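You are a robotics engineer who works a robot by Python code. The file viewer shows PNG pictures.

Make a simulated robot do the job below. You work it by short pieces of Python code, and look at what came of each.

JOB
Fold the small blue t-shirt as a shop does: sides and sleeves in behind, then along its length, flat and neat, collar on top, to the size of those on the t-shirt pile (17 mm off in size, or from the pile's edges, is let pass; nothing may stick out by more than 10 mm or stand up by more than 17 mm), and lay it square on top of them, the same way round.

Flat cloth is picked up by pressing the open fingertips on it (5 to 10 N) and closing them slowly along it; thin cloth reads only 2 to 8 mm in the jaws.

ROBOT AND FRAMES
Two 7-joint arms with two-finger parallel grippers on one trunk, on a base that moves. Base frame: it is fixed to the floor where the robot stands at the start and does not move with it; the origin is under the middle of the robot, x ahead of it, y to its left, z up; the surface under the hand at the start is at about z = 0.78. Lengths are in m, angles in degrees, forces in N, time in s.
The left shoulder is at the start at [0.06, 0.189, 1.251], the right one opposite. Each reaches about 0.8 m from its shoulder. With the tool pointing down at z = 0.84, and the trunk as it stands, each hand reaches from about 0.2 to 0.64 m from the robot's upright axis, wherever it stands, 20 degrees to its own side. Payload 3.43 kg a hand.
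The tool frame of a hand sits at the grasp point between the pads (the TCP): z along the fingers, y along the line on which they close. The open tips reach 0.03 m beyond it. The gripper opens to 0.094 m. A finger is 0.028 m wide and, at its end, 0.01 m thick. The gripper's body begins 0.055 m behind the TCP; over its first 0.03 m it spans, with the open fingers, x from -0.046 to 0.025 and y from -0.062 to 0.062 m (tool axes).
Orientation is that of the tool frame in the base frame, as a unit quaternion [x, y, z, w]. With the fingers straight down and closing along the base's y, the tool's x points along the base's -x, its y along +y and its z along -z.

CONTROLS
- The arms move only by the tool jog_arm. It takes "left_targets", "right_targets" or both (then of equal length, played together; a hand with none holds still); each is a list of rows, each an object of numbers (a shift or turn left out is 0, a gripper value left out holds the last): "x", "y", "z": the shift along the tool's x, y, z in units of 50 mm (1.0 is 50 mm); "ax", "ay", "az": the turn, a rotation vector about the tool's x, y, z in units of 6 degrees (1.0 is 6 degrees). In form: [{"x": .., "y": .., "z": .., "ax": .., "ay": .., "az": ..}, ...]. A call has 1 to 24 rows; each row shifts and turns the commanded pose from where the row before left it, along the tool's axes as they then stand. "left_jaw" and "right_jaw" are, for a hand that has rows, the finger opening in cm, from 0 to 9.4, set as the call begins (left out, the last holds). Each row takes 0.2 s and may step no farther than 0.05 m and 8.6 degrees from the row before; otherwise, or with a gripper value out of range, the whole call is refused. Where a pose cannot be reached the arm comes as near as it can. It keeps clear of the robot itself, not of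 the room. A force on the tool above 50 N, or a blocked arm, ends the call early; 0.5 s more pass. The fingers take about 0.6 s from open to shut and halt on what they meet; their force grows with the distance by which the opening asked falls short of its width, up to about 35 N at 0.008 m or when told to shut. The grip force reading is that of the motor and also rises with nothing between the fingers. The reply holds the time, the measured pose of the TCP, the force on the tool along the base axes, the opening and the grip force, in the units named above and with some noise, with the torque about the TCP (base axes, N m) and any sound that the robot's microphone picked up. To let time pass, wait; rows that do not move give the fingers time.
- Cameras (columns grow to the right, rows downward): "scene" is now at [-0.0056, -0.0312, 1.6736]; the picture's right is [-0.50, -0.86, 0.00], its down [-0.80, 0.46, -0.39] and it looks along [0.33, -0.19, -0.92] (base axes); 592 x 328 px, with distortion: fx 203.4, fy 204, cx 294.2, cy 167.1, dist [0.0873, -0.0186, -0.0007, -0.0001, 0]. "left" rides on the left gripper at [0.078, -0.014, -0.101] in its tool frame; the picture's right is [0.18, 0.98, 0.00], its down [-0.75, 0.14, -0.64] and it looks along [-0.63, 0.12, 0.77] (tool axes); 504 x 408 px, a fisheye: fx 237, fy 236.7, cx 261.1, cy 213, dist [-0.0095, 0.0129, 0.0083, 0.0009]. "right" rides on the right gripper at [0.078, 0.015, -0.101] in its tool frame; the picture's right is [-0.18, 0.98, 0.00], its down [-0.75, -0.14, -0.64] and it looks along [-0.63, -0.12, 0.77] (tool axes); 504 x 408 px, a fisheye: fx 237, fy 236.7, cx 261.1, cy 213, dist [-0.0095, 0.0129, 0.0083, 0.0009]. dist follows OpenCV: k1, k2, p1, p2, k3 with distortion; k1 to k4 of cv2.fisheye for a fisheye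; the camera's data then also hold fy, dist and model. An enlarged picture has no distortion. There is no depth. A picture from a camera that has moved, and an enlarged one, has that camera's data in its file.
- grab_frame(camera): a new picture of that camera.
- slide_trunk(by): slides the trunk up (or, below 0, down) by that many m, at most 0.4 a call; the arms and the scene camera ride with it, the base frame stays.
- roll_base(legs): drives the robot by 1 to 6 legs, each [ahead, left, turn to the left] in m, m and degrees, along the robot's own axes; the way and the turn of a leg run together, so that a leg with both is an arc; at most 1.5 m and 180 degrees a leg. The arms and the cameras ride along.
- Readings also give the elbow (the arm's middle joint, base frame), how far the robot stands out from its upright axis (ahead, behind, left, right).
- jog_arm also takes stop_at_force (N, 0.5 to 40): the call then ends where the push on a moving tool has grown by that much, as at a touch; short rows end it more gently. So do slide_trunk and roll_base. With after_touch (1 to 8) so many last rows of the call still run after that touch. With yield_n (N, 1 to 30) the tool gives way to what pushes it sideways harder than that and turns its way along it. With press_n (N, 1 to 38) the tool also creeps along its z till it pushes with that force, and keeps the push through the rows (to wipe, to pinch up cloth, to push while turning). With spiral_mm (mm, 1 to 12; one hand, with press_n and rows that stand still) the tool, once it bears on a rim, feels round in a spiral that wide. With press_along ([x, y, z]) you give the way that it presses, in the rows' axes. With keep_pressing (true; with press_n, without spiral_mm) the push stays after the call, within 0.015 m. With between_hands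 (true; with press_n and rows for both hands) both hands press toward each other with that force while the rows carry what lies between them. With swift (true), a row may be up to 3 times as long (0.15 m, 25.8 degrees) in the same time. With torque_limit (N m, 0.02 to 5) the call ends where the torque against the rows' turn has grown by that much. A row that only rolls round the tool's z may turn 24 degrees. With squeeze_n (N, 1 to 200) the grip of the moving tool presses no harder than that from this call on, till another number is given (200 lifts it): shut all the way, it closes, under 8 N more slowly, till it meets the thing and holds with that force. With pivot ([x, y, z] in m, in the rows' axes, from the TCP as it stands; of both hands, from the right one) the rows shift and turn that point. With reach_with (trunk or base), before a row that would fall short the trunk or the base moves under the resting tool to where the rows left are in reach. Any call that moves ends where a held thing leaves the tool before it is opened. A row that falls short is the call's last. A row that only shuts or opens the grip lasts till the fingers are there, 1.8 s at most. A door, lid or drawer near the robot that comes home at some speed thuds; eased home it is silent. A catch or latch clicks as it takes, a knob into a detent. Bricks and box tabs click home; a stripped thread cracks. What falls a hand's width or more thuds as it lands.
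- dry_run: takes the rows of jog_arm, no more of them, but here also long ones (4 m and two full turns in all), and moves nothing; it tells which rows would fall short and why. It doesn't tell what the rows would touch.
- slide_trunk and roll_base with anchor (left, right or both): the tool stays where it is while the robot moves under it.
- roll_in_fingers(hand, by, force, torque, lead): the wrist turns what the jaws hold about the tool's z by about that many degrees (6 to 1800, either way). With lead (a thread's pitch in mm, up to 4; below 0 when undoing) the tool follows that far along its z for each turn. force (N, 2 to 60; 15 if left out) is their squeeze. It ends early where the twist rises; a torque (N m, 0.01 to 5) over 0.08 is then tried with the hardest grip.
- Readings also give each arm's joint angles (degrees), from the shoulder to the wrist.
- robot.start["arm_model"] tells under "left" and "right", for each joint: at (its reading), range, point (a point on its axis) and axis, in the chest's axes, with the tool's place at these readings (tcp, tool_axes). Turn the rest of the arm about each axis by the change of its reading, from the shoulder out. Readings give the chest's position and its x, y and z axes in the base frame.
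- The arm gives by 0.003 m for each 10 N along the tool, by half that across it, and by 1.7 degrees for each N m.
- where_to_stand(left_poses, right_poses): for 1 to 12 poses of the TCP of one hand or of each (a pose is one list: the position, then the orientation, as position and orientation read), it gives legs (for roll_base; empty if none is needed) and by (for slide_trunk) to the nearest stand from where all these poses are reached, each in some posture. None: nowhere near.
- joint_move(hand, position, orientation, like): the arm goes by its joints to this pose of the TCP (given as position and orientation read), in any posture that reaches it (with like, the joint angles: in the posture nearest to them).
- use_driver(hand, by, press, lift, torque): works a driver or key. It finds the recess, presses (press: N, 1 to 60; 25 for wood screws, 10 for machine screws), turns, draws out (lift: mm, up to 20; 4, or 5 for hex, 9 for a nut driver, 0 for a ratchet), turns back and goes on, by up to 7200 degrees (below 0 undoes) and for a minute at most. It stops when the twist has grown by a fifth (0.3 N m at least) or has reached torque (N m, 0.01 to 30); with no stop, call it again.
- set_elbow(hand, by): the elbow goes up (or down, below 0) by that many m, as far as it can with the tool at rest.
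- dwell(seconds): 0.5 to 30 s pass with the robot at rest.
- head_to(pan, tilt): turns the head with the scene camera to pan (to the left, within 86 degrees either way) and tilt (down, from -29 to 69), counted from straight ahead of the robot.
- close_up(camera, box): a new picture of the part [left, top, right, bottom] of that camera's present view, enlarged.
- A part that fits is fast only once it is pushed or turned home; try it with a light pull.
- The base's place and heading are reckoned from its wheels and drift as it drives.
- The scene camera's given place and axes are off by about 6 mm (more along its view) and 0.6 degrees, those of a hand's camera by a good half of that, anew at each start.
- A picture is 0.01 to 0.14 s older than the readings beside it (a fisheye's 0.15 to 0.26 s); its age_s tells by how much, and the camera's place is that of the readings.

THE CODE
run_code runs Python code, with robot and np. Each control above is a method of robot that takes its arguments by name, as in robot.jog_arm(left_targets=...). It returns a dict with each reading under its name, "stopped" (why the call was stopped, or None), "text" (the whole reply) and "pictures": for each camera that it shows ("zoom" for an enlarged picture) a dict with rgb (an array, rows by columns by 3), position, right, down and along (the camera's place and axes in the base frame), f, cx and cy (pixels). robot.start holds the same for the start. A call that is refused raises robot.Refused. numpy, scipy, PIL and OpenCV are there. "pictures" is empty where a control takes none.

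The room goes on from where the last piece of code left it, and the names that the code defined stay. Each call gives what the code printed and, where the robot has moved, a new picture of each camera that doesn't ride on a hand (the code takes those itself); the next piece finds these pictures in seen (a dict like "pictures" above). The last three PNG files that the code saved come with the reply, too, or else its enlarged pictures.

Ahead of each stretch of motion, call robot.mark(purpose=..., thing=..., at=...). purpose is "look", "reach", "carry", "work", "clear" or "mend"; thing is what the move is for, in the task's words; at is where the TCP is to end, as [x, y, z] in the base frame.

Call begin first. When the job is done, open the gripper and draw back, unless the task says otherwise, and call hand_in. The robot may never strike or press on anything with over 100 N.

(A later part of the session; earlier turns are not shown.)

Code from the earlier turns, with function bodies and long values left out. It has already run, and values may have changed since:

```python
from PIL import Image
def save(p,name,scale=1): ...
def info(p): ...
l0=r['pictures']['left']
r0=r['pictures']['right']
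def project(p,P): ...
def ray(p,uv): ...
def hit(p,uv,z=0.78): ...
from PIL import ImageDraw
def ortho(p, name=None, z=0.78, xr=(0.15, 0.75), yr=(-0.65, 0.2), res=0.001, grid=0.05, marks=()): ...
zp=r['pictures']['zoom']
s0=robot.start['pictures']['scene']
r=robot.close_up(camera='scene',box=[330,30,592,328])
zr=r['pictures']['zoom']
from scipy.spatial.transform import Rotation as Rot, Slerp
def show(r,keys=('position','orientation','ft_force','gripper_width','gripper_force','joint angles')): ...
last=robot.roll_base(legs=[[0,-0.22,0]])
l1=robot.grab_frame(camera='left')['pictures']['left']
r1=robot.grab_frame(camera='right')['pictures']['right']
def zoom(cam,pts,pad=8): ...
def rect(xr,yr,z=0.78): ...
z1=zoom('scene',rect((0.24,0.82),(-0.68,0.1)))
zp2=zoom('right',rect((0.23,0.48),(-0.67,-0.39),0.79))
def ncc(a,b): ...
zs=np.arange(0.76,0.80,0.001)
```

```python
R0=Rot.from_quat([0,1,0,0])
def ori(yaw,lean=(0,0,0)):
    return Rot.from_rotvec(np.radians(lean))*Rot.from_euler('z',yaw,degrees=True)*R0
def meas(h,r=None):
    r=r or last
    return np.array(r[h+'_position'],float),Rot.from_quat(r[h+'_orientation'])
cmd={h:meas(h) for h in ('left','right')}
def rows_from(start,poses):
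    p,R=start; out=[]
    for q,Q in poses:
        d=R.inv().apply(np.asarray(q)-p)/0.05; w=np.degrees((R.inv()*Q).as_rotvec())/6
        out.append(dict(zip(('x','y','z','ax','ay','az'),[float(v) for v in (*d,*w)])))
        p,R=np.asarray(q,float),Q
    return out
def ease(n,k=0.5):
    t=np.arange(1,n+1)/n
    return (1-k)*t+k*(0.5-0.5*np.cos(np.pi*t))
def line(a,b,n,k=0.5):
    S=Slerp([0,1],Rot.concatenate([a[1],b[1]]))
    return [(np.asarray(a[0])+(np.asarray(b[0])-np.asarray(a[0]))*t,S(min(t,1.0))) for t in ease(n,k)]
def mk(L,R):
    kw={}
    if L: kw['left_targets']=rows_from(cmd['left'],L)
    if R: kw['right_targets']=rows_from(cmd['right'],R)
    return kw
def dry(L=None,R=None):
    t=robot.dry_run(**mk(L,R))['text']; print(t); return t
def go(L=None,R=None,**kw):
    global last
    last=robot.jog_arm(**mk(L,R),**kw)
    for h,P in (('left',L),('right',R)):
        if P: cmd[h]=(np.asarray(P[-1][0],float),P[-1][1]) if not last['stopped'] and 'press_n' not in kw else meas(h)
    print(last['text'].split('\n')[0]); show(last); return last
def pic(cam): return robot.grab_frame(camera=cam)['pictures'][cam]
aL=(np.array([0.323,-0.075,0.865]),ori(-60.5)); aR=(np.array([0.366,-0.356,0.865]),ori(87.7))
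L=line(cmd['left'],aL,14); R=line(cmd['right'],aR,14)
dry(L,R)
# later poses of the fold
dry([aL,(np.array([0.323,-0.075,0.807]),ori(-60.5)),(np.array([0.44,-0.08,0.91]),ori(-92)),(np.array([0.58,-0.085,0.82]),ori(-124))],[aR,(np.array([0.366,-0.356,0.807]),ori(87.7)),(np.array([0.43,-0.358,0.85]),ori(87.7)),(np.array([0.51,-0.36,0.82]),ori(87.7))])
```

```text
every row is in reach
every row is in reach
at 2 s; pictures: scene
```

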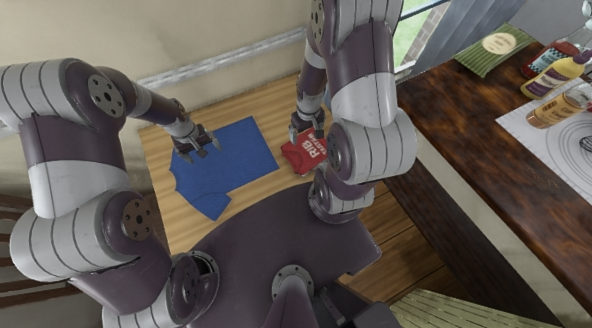

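```python
robot.mark(purpose='reach',thing='near sleeve and hem corner of the blue t-shirt',at=[0.323,-0.075,0.81])
go(L,R,left_jaw=3.2,right_jaw=3.2)
l2=pic('left'); r2=pic('right'); save(l2,'l.png',1.6); save(r2,'r.png',1.6)
def tips(h,z=None):
    p,Q=meas(h); w=last[h+'_gripper_width']
    return [p+Q.apply([sx*0.014,sy*w/2,0.03]) for sx in (-1,1) for sy in (-1,1)]
def side(ims,name):
    H=max(i.height for i in ims); I=Image.new('RGB',(sum(i.width for i in ims),H)); x=0
    for i in ims: I.paste(i,(x,0)); x+=i.width
    I.save(name)
def oim(p,**kw):
    ortho(p,'/tmp/t.png',**kw); return Image.open('/tmp/t.png').copy()
side([oim(l2,z=0.778,xr=(0.24,0.44),yr=(-0.18,0.02),res=0.0004,grid=0.02,marks=tips('left')),oim(r2,z=0.778,xr=(0.28,0.48),yr=(-0.43,-0.23),res=0.0004,grid=0.02,marks=tips('right'))],'o.png')
```

```text
clock: 6.0
stopped: None clock 6.0 base [-0.0, -0.2138, 0.1] chest [0.0027, -0.2166, 1.2511]
left position=[0.3229, -0.0737, 0.8651] orientation=[0.504, 0.864, -0.003, -0.001] ft_force=[-0.2, -0.1, 0.0] gripper_width=0.0322 gripper_force=0.1 joint angles=[-9.8, 45.0, 39.8, 104.3, -1.7, -9.1, -49.1]
right position=[0.3657, -0.3545, 0.8662] orientation=[-0.693, 0.721, 0.002, 0.001] ft_force=[0.4, -0.8, 0.2] gripper_width=0.0319 gripper_force=0.1 joint angles=[-9.4, 39.0, 50.9, 87.0, 2.7, 3.0, -81.0]
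at 6 s; pictures: scene, r.png, t.png, o.png
```

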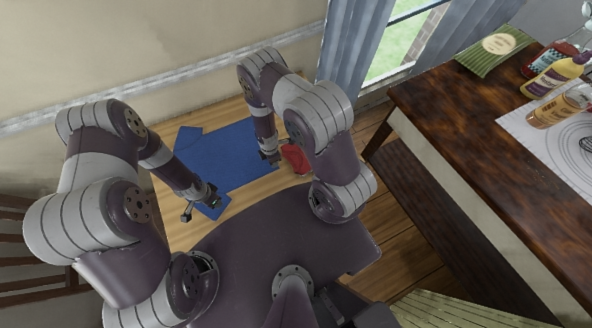

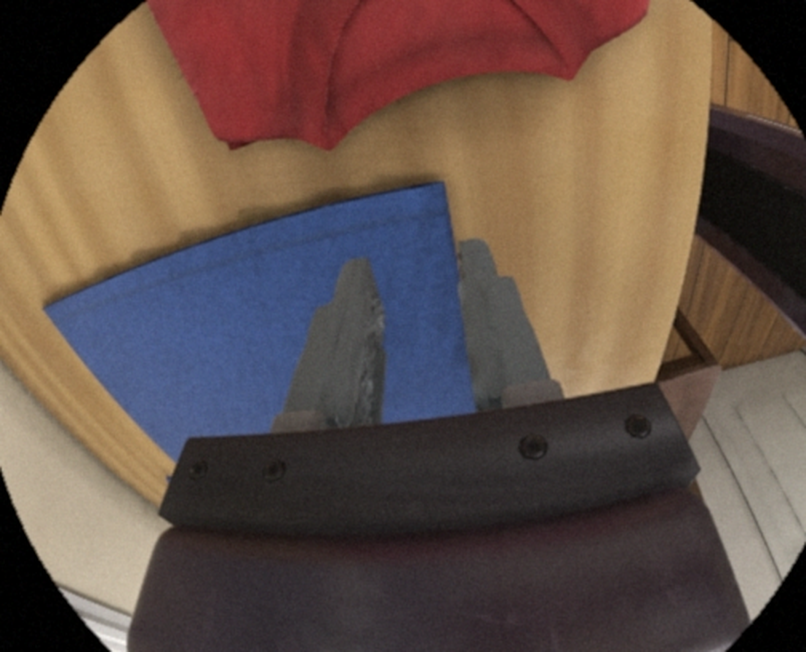

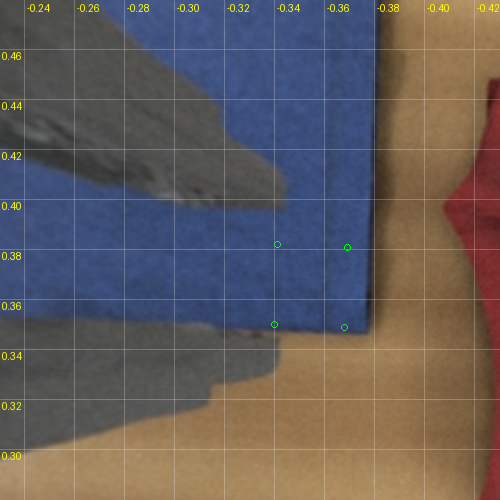

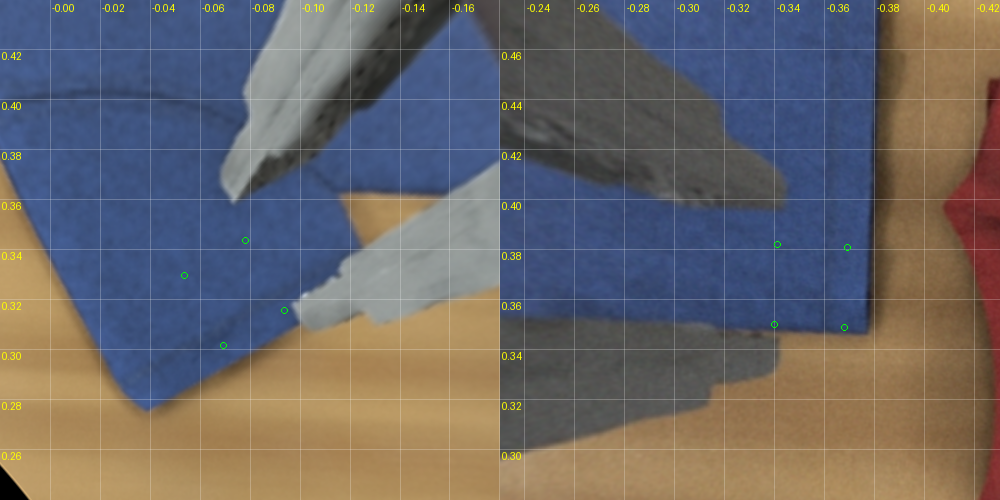

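```python
def oim(p,**kw):
    ortho(p,'/tmp/t.jpg',**kw); return Image.open('/tmp/t.jpg').copy()
save(l2,'l.png',2)
zb=robot.close_up(camera='right',box=[400,30,504,280])['pictures']['zoom']; save(zb,'zb.png',2)
for uv in [(445,65),(436,140),(503,200),(480,75)]:
    print(uv,ray(r2,uv).round(3),[hit(r2,uv,z).round(3) for z in (0.78,0.5,0.2,0)])
print(r2['position'],l2['position'])
```

```text
(445, 65) [-0.644  0.102 -0.758] [array([ 0.189, -0.407,  0.78 ]), array([-0.049, -0.369,  0.5  ]), array([-0.304, -0.329,  0.2  ]), array([-0.474, -0.302, -0.   ])]
(436, 140) [-0.593  0.379 -0.711] [array([ 0.192, -0.332,  0.78 ]), array([-0.042, -0.183,  0.5  ]), array([-0.292, -0.023,  0.2  ]), array([-0.458,  0.084,  0.   ])]
(503, 200) [-0.755  0.489 -0.436] [array([ 0.024, -0.222,  0.78 ]), array([-0.461,  0.092,  0.5  ]), array([-0.981,  0.429,  0.2  ]), array([-1.328,  0.654,  0.   ])]
(480, 75) [-0.736  0.117 -0.667] [array([ 0.142, -0.399,  0.78 ]), array([-0.167, -0.35 ,  0.5  ]), array([-0.498, -0.297,  0.2  ]), array([-0.719, -0.262,  0.   ])]
[ 0.3474 -0.4317  0.9665] [ 0.2728 -0.0135  0.9655]
at 6 s; pictures: l.png, zb.png
```

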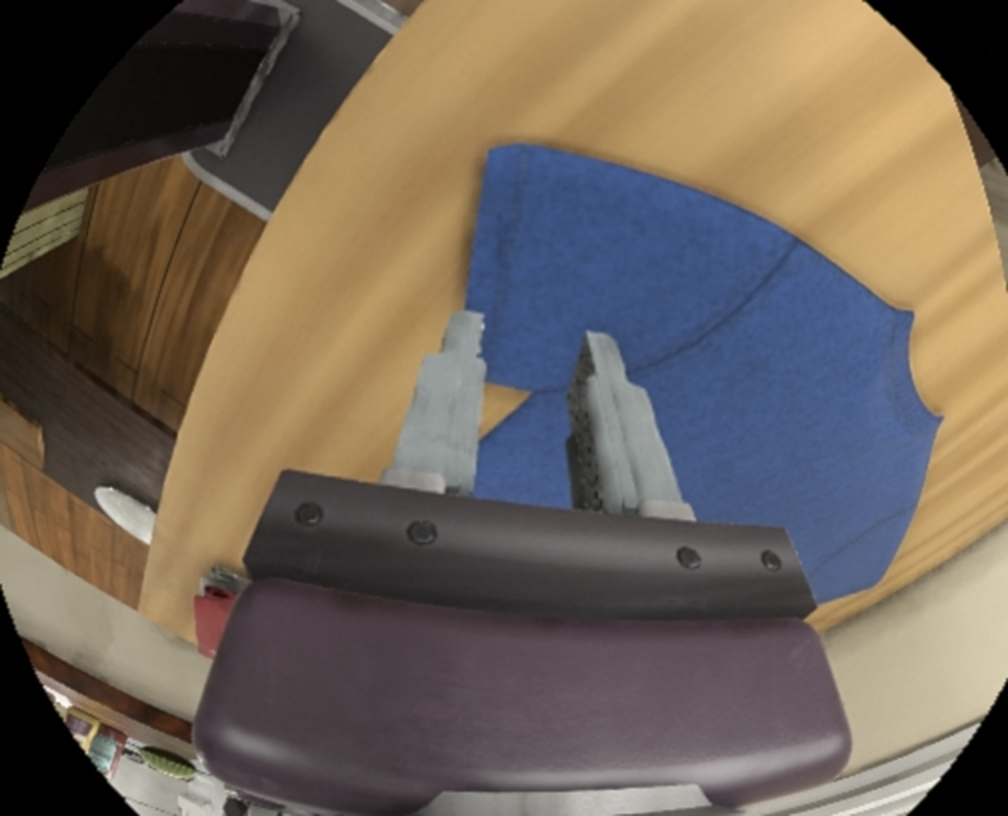

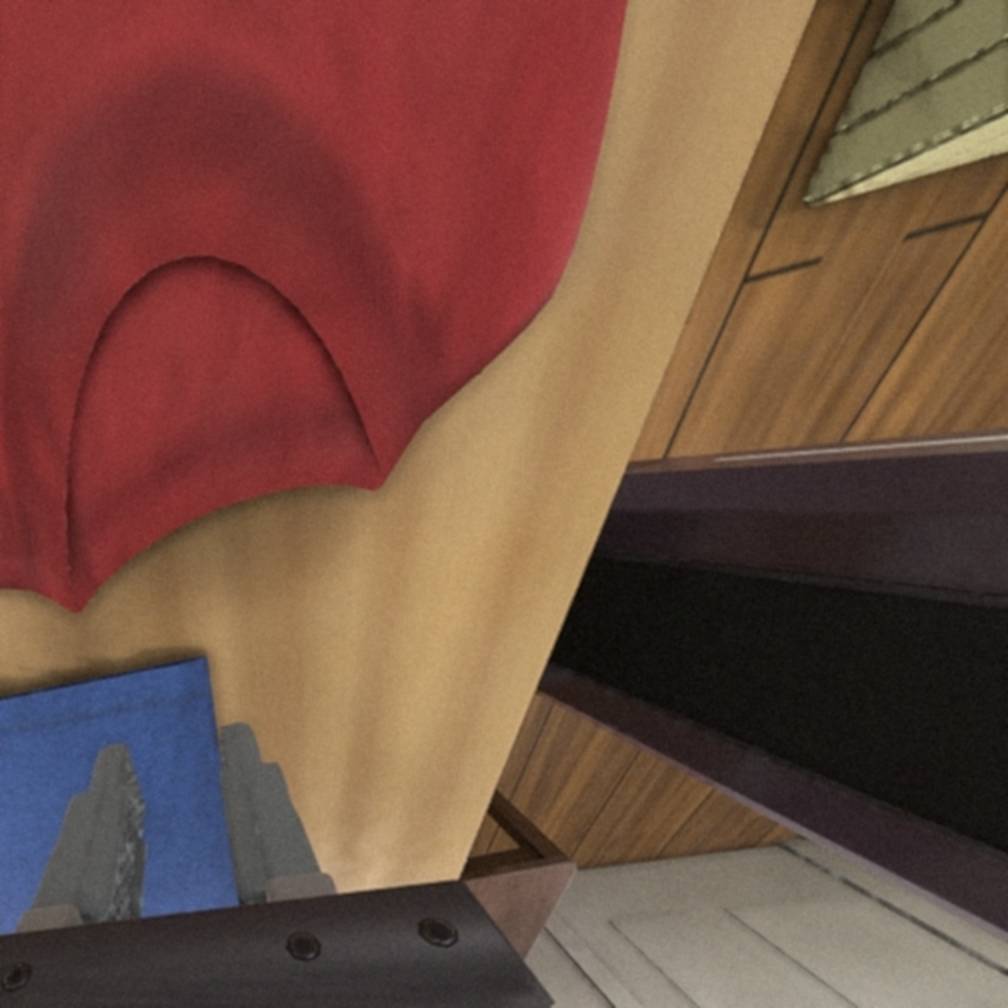

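```python
gL=(np.array([0.3255,-0.0735,0.818]),ori(-60.5)); gR=(np.array([0.371,-0.356,0.818]),ori(87.7))
go(line(cmd['left'],gL,4),line(cmd['right'],gR,4))
go([cmd['left']]*7,[cmd['right']]*7,press_n=6)
print(last['text'])
def hz(h,box=(150,90,370,290)): return robot.close_up(camera=h,box=list(box))['pictures']['zoom']
def im(p,s=1):
    I=Image.fromarray(np.asarray(p['rgb']).astype(np.uint8)); return I.resize((int(I.width*s),int(I.height*s)),Image.LANCZOS)
def mark_pts(p,pts,s=1):
    I=im(p,s); D=ImageDraw.Draw(I)
    for u,v in project(p,np.array(pts))*s: D.ellipse([u-3,v-3,u+3,v+3],outline=(0,255,0))
    return I
a=hz('left'); b=hz('right'); side([mark_pts(a,tips('left'),1.4),mark_pts(b,tips('right'),1.4)],'h.png')
```

```text
clock: 7.2
stopped: None clock 7.2 base [-0.0, -0.2138, 0.1] chest [0.0031, -0.2166, 1.2511]
left position=[0.3246, -0.0714, 0.818] orientation=[0.504, 0.864, -0.003, -0.001] ft_force=[0.3, -0.1, -0.1] gripper_width=0.0322 gripper_force=0.0 joint angles=[-9.2, 54.3, 40.6, 96.2, -1.4, -11.0, -49.8]
right position=[0.3705, -0.3544, 0.8191] orientation=[-0.693, 0.721, 0.0, 0.001] ft_force=[-0.2, -0.5, 0.3] gripper_width=0.0319 gripper_force=0.0 joint angles=[-9.4, 49.2, 50.3, 79.2, 2.2, 1.2, -80.5]
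clock: 8.8
stopped: None clock 8.8 base [-0.0, -0.2138, 0.1] chest [0.0016, -0.2169, 1.2517]
left position=[0.3249, -0.0721, 0.8104] orientation=[0.504, 0.864, -0.003, 0.001] ft_force=[0.6, -0.6, 8.0] gripper_width=0.0322 gripper_force=0.4 joint angles=[-9.3, 56.0, 40.5, 94.6, -1.3, -11.2, -49.9]
right position=[0.3704, -0.3542, 0.8102] orientation=[-0.693, 0.721, -0.002, 0.002] ft_force=[-0.2, 0.7, 5.7] gripper_width=0.0319 gripper_force=0.1 joint angles=[-9.4, 50.6, 51.5, 76.4, -4.7, 1.2, -73.5]
clock: 8.8
left_position: [0.3249, -0.0721, 0.8104]
left_orientation: [0.504, 0.864, -0.003, 0.001]
left_ft_force: [0.6, -0.6, 8.0]
left_mean force: [0.21, -0.05, 1.6]
left_ft_torque: [0.05, 0.0, 0.0]
left_gripper_width: 0.0322
left_gripper_force: 0.4
left_joint angles: [-9.3, 56.0, 40.5, 94.6, -1.3, -11.2, -49.9]
left_elbow: [0.342, -0.0739, 1.2879]
right_position: [0.3704, -0.3542, 0.8102]
right_orientation: [-0.693, 0.721, -0.002, 0.002]
right_ft_force: [-0.2, 0.7, 5.7]
right_mean force: [-0.08, -0.21, 1.15]
right_ft_torque: [0.0, -0.09, 0.01]
right_gripper_width: 0.0319
right_gripper_force: 0.1
right_joint angles: [-9.4, 50.6, 51.5, 76.4, -4.7, 1.2, -73.5]
right_elbow: [0.3272, -0.3609, 1.2851]
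left joints allow a turn about the tool's z of: [120.0, -220.0]
right joints allow a turn about the tool's z of: [360.0, -250.0]
trunk travel left (down, up): [-0.823, 0.167]
robot x, y, heading: [-0.0, -0.2138, 0.1]
stands out: [0.42, 0.23, 0.26, 0.26]
chest position: [0.0016, -0.2169, 1.2517]
chest axes: [[1.0, 0.0, -0.0008], [0.0, 1.0, 0.0], [0.0008, 0.0, 1.0]]
head pan, tilt: [-30.2, 67.2]
at 9 s; pictures: scene, h.png
```

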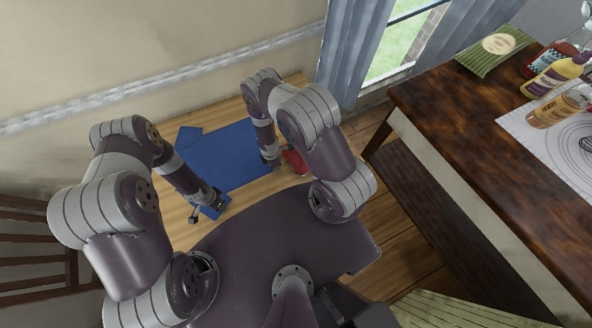

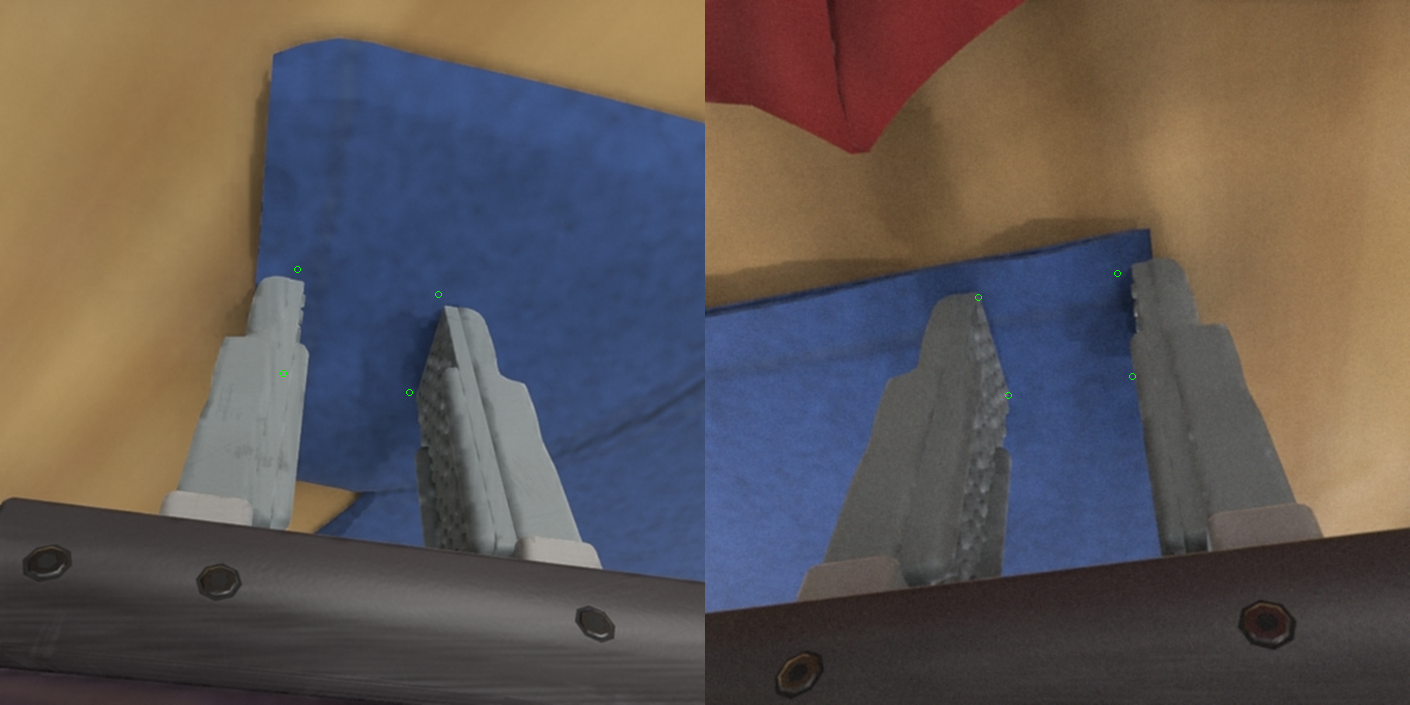

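```python
robot.mark(purpose='work',thing='pinch the near side of the blue t-shirt',at=[0.325,-0.072,0.81])
go([cmd['left']]*8,[cmd['right']]*8,press_n=7,left_jaw=0,right_jaw=0,squeeze_n=7)
def hands(name='h.png',box=(110,40,410,290),s=1.4): 
    a=hz('left',box); b=hz('right',box); side([im(a,s),im(b,s)],name)
hands()
def top(name='o1.png',xr=(0.2,0.85),yr=(-0.5,0.15),z=0.782,res=0.0007,marks=()):
    p=zoom('scene',rect(xr,yr),pad=0); ortho(p,name,z=z,xr=xr,yr=yr,res=res,marks=marks); return p
z2=top()
```

```text
clock: 12.4
stopped: None clock 12.4 base [-0.0, -0.2138, 0.1] chest [0.0019, -0.2167, 1.2515]
left position=[0.3247, -0.0723, 0.8106] orientation=[0.503, 0.864, 0.001, 0.001] ft_force=[1.2, 0.6, 7.3] gripper_width=0.0046 gripper_force=9.7 joint angles=[-9.7, 55.8, 40.7, 94.7, 0.6, -11.5, -51.3]
right position=[0.3714, -0.3541, 0.8104] orientation=[-0.693, 0.721, 0.0, 0.0] ft_force=[0.3, -0.4, 7.6] gripper_width=0.0049 gripper_force=7.6 joint angles=[-9.4, 51.7, 49.4, 77.8, -1.5, 1.1, -76.8]
at 12 s; pictures: scene, h.png, o1.png
```

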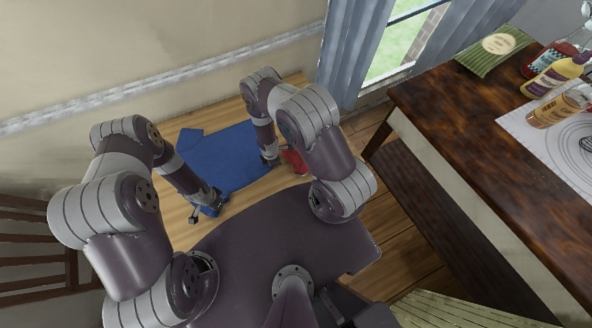

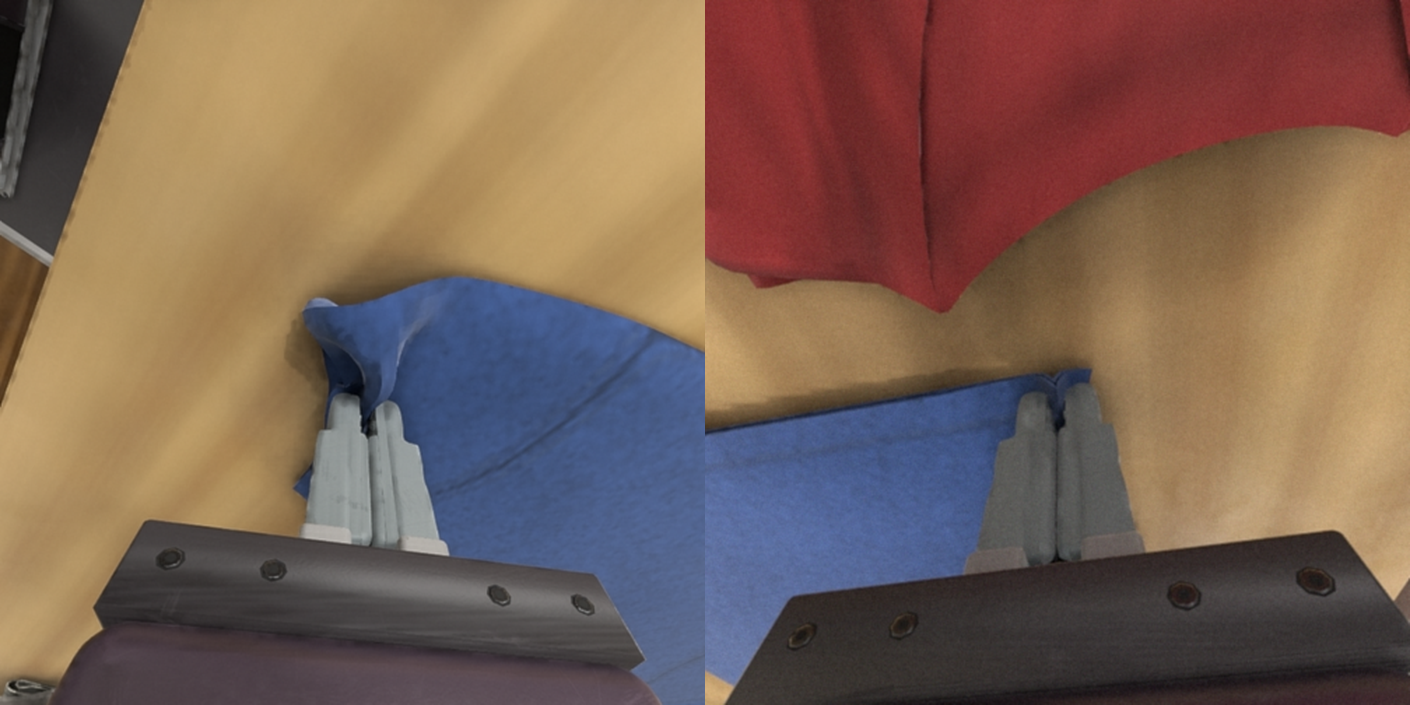

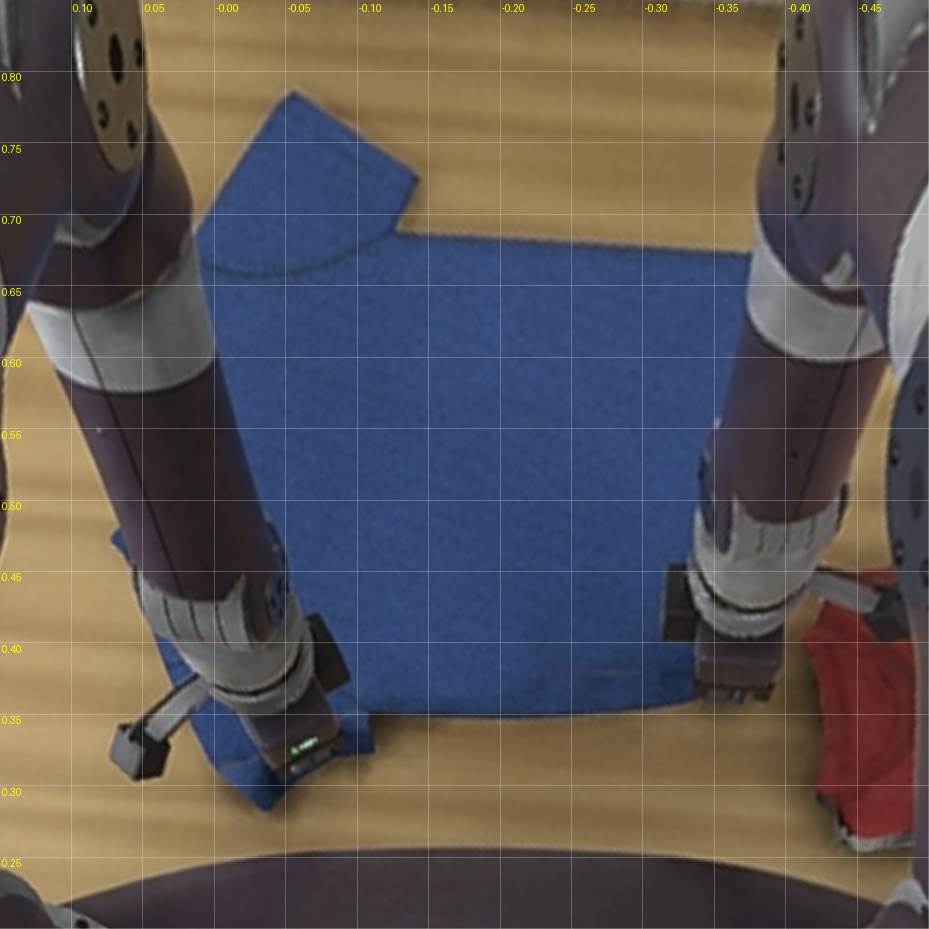

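```python
def tipof(pose): return pose[0]+pose[1].apply([0,0,0.03])
def fromtip(t,Q): return (np.asarray(t,float)-Q.apply([0,0,0.03]),Q)
def arc(start,tip_end,H,yaw0,yaw1,lean_end,n,lean0=(0,0,0)):
    t0=tipof(start); t1=np.asarray(tip_end,float); out=[]
    for s in ease(n,0.6):
        th=np.pi*s; u=0.5-0.5*np.cos(th)
        t=t0+(t1-t0)*u; t[2]+=H*np.sin(th)
        out.append(fromtip(t,ori(yaw0+(yaw1-yaw0)*u,np.array(lean0)+(np.array(lean_end)-np.array(lean0))*u)))
    return out
for tl,tr in [(10,20),(15,30),(25,40)]:
    L=arc(cmd['left'],(0.525,-0.081,0.794),0.085,-60.5,-122,(0.5*tl,0.87*tl,0),20)
    R=arc(cmd['right'],(0.447,-0.357,0.792),0.032,87.7,87.7,(0,tr,0),20)
    print(tl,tr); dry(L,R)
```

```text
10 20
every row is in reach
15 30
left hand would fall short: row 20 (row 20: joint 6 at its end (1 is at the shoulder); short by 0.007 m and 0.0 degrees; the last pose is in reach with the trunk moved by -0.05 m; with reach_with the robot looks for a place from which the rows are in reach)
right hand would fall short: row 15, 16, 17, 19 (row 15: joint 6 at its end (1 is at the shoulder); short by 0.005 m and 1.0 degrees; no clear posture reaches the last pose from here; it does with the base 0.1 m ahead and 0.0 to the left; it does with the tool turned by [-1.0, -15.0, 0.0] degrees about the base axes; with reach_with the robot looks for a place from which the rows are in reach)
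25 40
left hand would fall short: row 14, 15, 16, 17, 19 (row 14: joint 6 at its end (1 is at the shoulder); short by 0.013 m and 3.0 degrees; no clear posture reaches the last pose from here; it does with the base 0.1 m ahead and 0.0 to the left; it does with the tool turned by [5.0, -28.0, -9.0] degrees about the base axes; with reach_with the robot looks for a place from which the rows are in reach)
right hand would fall short: row 13, 14, 15, 16, 17, 18 (row 13: joint 6 at its end (1 is at the shoulder); short by 0.009 m and 4.0 degrees; no clear posture reaches the last pose from here; it does with the base 0.2 m ahead and 0.0 to the left; it does with the tool turned by [-1.0, -30.0, 1.0] degrees about the base axes; with reach_with the robot looks for a place from which the rows are in reach)
at 12 s; pictures: scene
```

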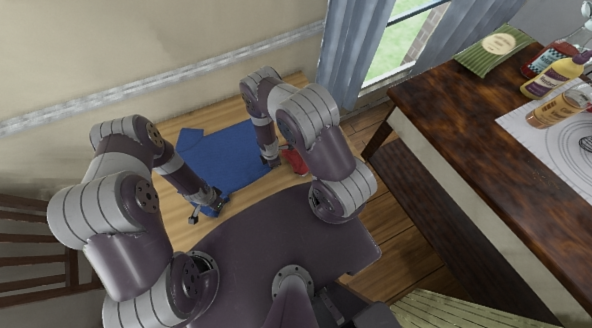

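```python
tl,tr=10,20
L=arc(cmd['left'],(0.525,-0.081,0.794),0.085,-60.5,-122,(0.5*tl,0.87*tl,0),20)
R=arc(cmd['right'],(0.447,-0.357,0.792),0.032,87.7,87.7,(0,tr,0),20)
robot.mark(purpose='work',thing='fold the near side of the blue t-shirt',at=L[-1][0].round(3).tolist())
go(L,R,left_jaw=0,right_jaw=0,squeeze_n=20)
hands(box=(40,10,470,300))
z3=top()
```

```text
clock: 17.4
stopped: None clock 17.4 base [-0.0, -0.2138, 0.1] chest [0.0035, -0.2166, 1.248]
left position=[0.5298, -0.0839, 0.8205] orientation=[0.872, 0.481, -0.046, -0.075] ft_force=[0.5, -0.5, 0.5] gripper_width=0.0038 gripper_force=19.2 joint angles=[-8.4, 82.8, 12.5, 47.5, -5.0, 46.6, -110.0]
right position=[0.4567, -0.3577, 0.818] orientation=[-0.683, 0.709, 0.121, -0.126] ft_force=[0.0, -0.2, 1.4] gripper_width=0.0041 gripper_force=22.6 joint angles=[-5.8, 78.7, 13.9, 60.3, 2.8, 46.9, -84.3]
at 17 s; pictures: scene, h.png, o1.png
```

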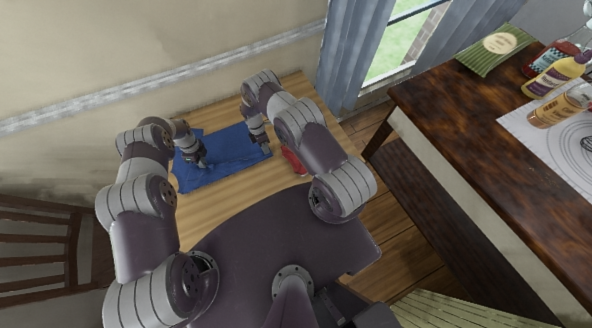

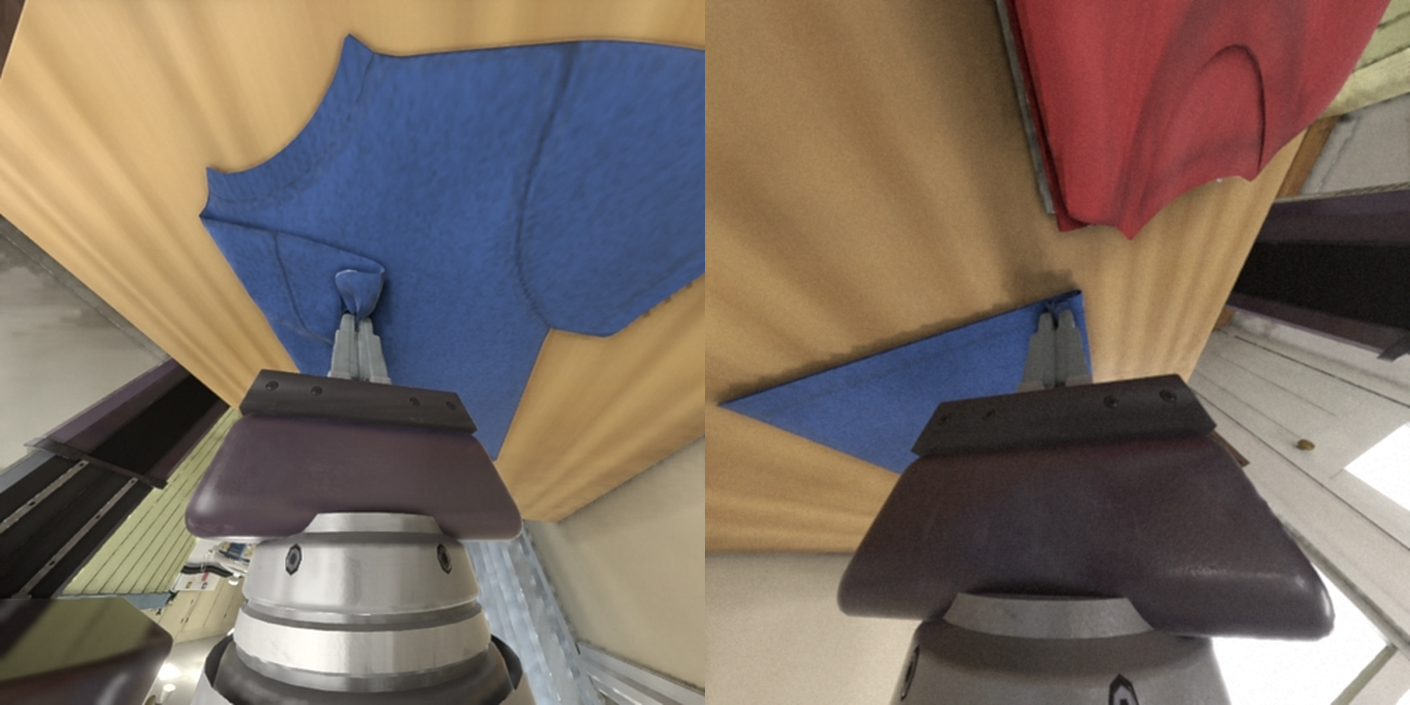

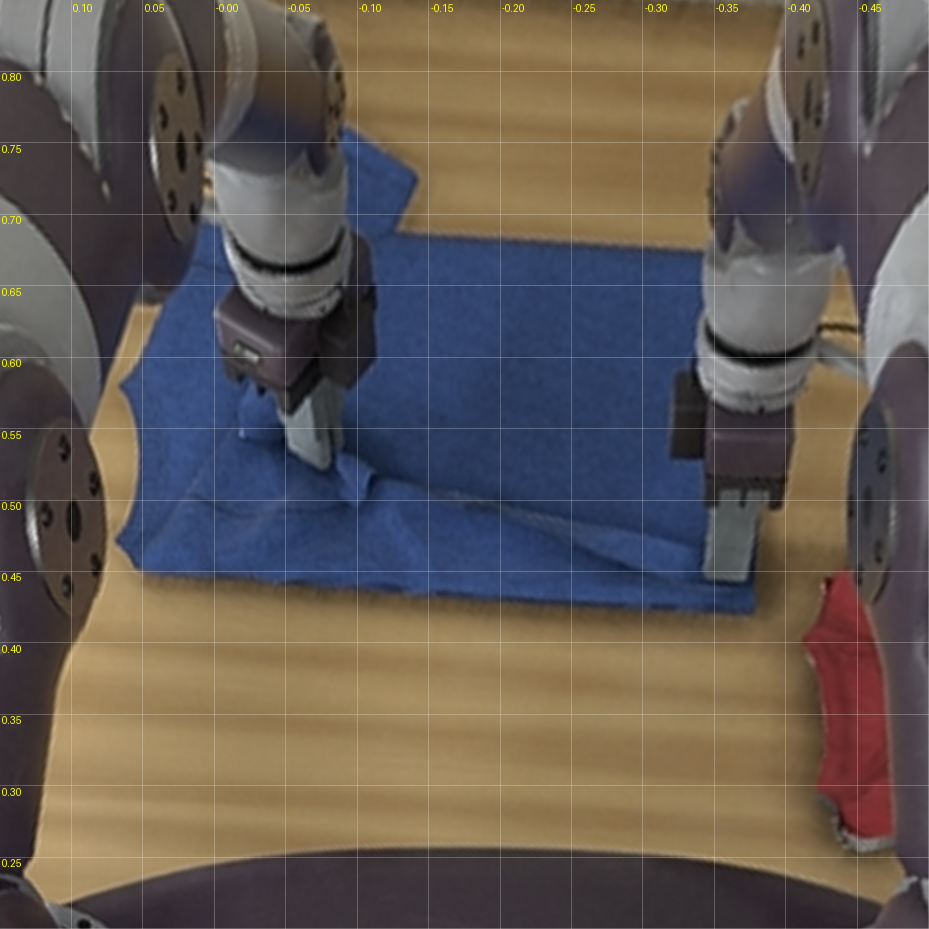

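```python
def zc(cam,pts,pad=4):
    return zoom(cam,pts,pad)
a=zc('left',rect((0.42,0.62),(-0.08,0.09)))
b=zc('right',rect((0.39,0.70),(-0.40,-0.30)))
side([oim(a,z=0.784,xr=(0.40,0.72),yr=(-0.14,0.10),res=0.0004,grid=0.02),oim(b,z=0.784,xr=(0.38,0.70),yr=(-0.42,-0.24),res=0.0004,grid=0.02)],'o.png')
side([im(hz('left',(170,110,330,250)),1.4),im(hz('right',(190,110,350,250)),1.4)],'h.png')
```

```text
at 17 s; pictures: o.png, h.png
```

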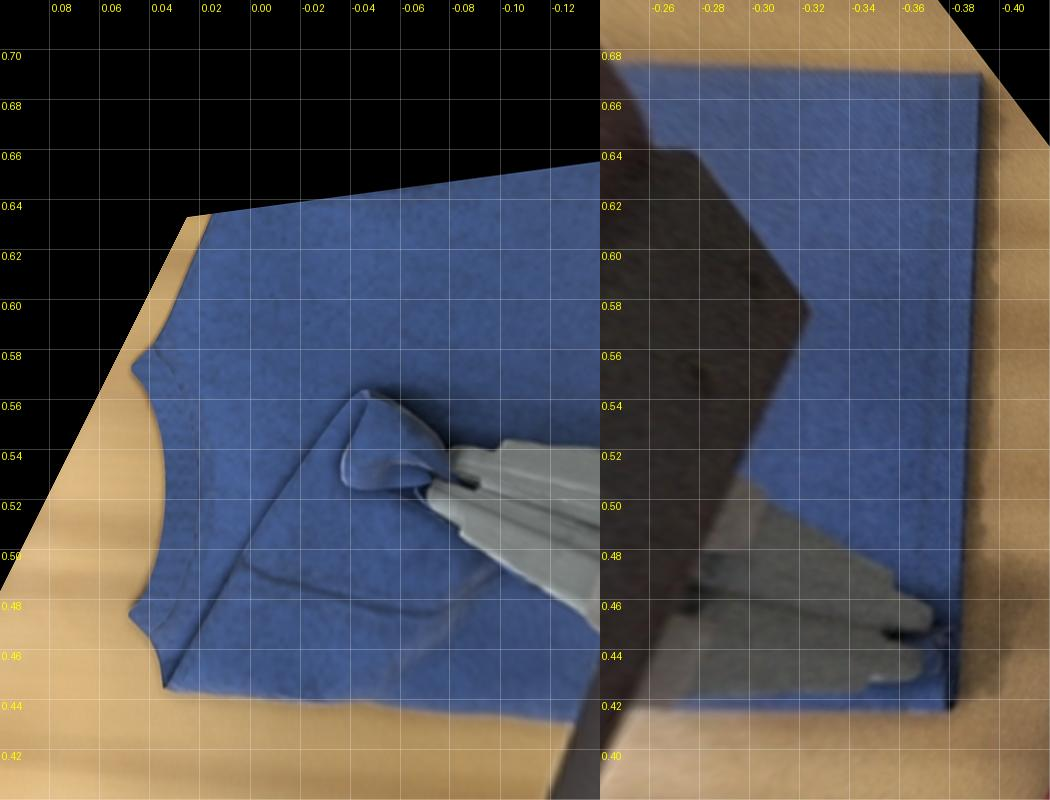

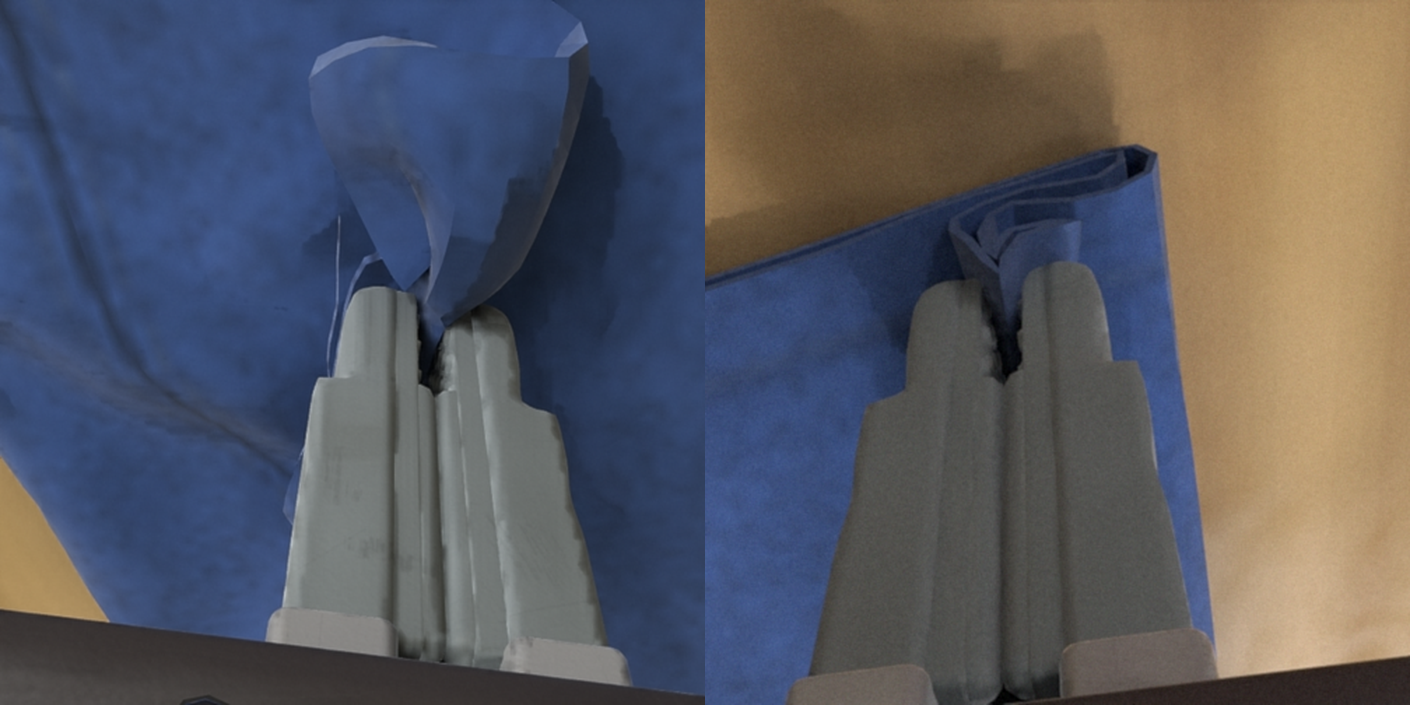

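```python
Lb=(cmd['left'][0]+[-0.014,0.001,0.002],cmd['left'][1])
go(line(cmd['left'],Lb,4),None)
a=zc('left',rect((0.42,0.62),(-0.08,0.09)))
side([oim(a,z=0.784,xr=(0.40,0.66),yr=(-0.14,0.10),res=0.0004,grid=0.02)],'o.png')
```

```text
clock: 18.6
stopped: None clock 18.6 base [-0.0, -0.2138, 0.1] chest [0.0036, -0.2166, 1.2479]
left position=[0.5163, -0.0825, 0.8226] orientation=[0.873, 0.481, -0.046, -0.075] ft_force=[0.6, -0.2, 0.2] gripper_width=0.0038 gripper_force=19.3 joint angles=[-8.5, 78.7, 15.6, 52.2, -5.4, 42.9, -109.5]
right position=[0.4567, -0.3577, 0.8179] orientation=[-0.683, 0.709, 0.121, -0.126] ft_force=[0.0, -0.1, 1.5] gripper_width=0.0041 gripper_force=21.7 joint angles=[-5.8, 78.7, 13.9, 60.3, 2.8, 46.9, -84.3]
at 19 s; pictures: scene, o.png
```

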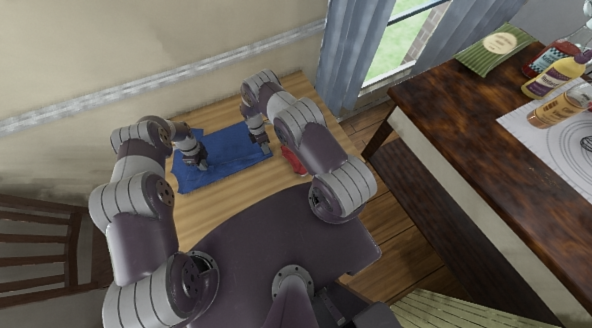

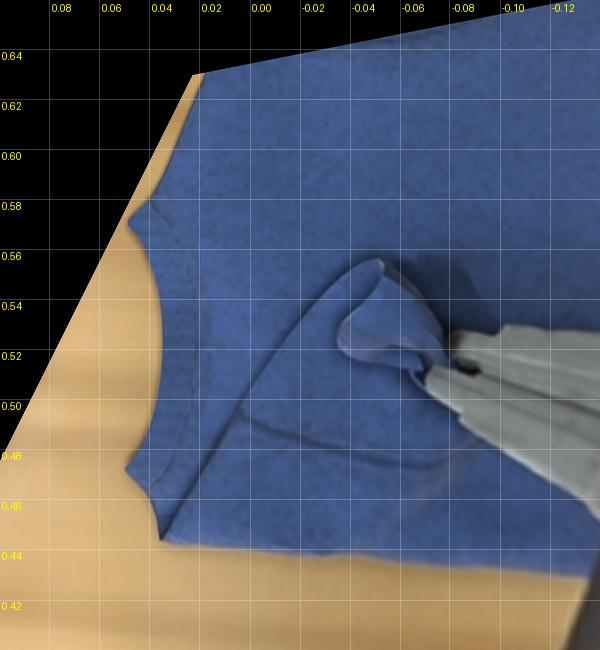

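```python
robot.mark(purpose='clear',thing='near side of the blue t-shirt',at=[0.56,-0.095,0.83])
L1=fromtip((0.528,-0.084,0.797),ori(-122,(4,7,0))); R1=fromtip((0.454,-0.357,0.798),ori(87.7,(0,14,0)))
go(line(cmd['left'],L1,2),line(cmd['right'],R1,2),left_jaw=1.6,right_jaw=1.6)
L1=fromtip((0.548,-0.094,0.80),ori(-122,(2,3,0))); R1=fromtip((0.474,-0.358,0.80),ori(87.7,(0,8,0)))
go(line(cmd['left'],L1,3),line(cmd['right'],R1,3),left_jaw=5,right_jaw=5)
side([im(hz('left',(150,90,370,260)),1.4),im(hz('right',(170,90,390,260)),1.4)],'h.png')
z4=top()
```

```text
clock: 20.2
stopped: None clock 20.2 base [-0.0, -0.2138, 0.1] chest [0.0037, -0.2166, 1.2479]
left position=[0.5318, -0.0858, 0.8235] orientation=[0.873, 0.482, -0.038, -0.059] ft_force=[-0.2, 0.0, -0.2] gripper_width=0.0159 gripper_force=0.0 joint angles=[-8.3, 80.6, 14.0, 49.5, -4.1, 43.5, -110.8]
right position=[0.4597, -0.3576, 0.8239] orientation=[-0.688, 0.715, 0.086, -0.091] ft_force=[0.0, -0.4, -0.1] gripper_width=0.0162 gripper_force=0.1 joint angles=[-6.2, 73.1, 17.3, 66.1, 2.2, 37.7, -83.5]
clock: 21.3
stopped: None clock 21.3 base [-0.0, -0.2138, 0.1] chest [0.0037, -0.2168, 1.2479]
left position=[0.5503, -0.0949, 0.8269] orientation=[0.875, 0.483, -0.016, -0.027] ft_force=[-0.1, -0.1, -0.4] gripper_width=0.0499 gripper_force=0.0 joint angles=[-8.4, 80.5, 13.8, 48.5, -2.2, 40.5, -112.1]
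right position=[0.4769, -0.3589, 0.8267] orientation=[-0.69, 0.721, 0.049, -0.051] ft_force=[-0.4, -0.3, 0.1] gripper_width=0.0502 gripper_force=0.1 joint angles=[-6.1, 70.6, 18.9, 67.9, 1.5, 30.5, -82.8]
at 21 s; pictures: scene, h.png, o1.png
```

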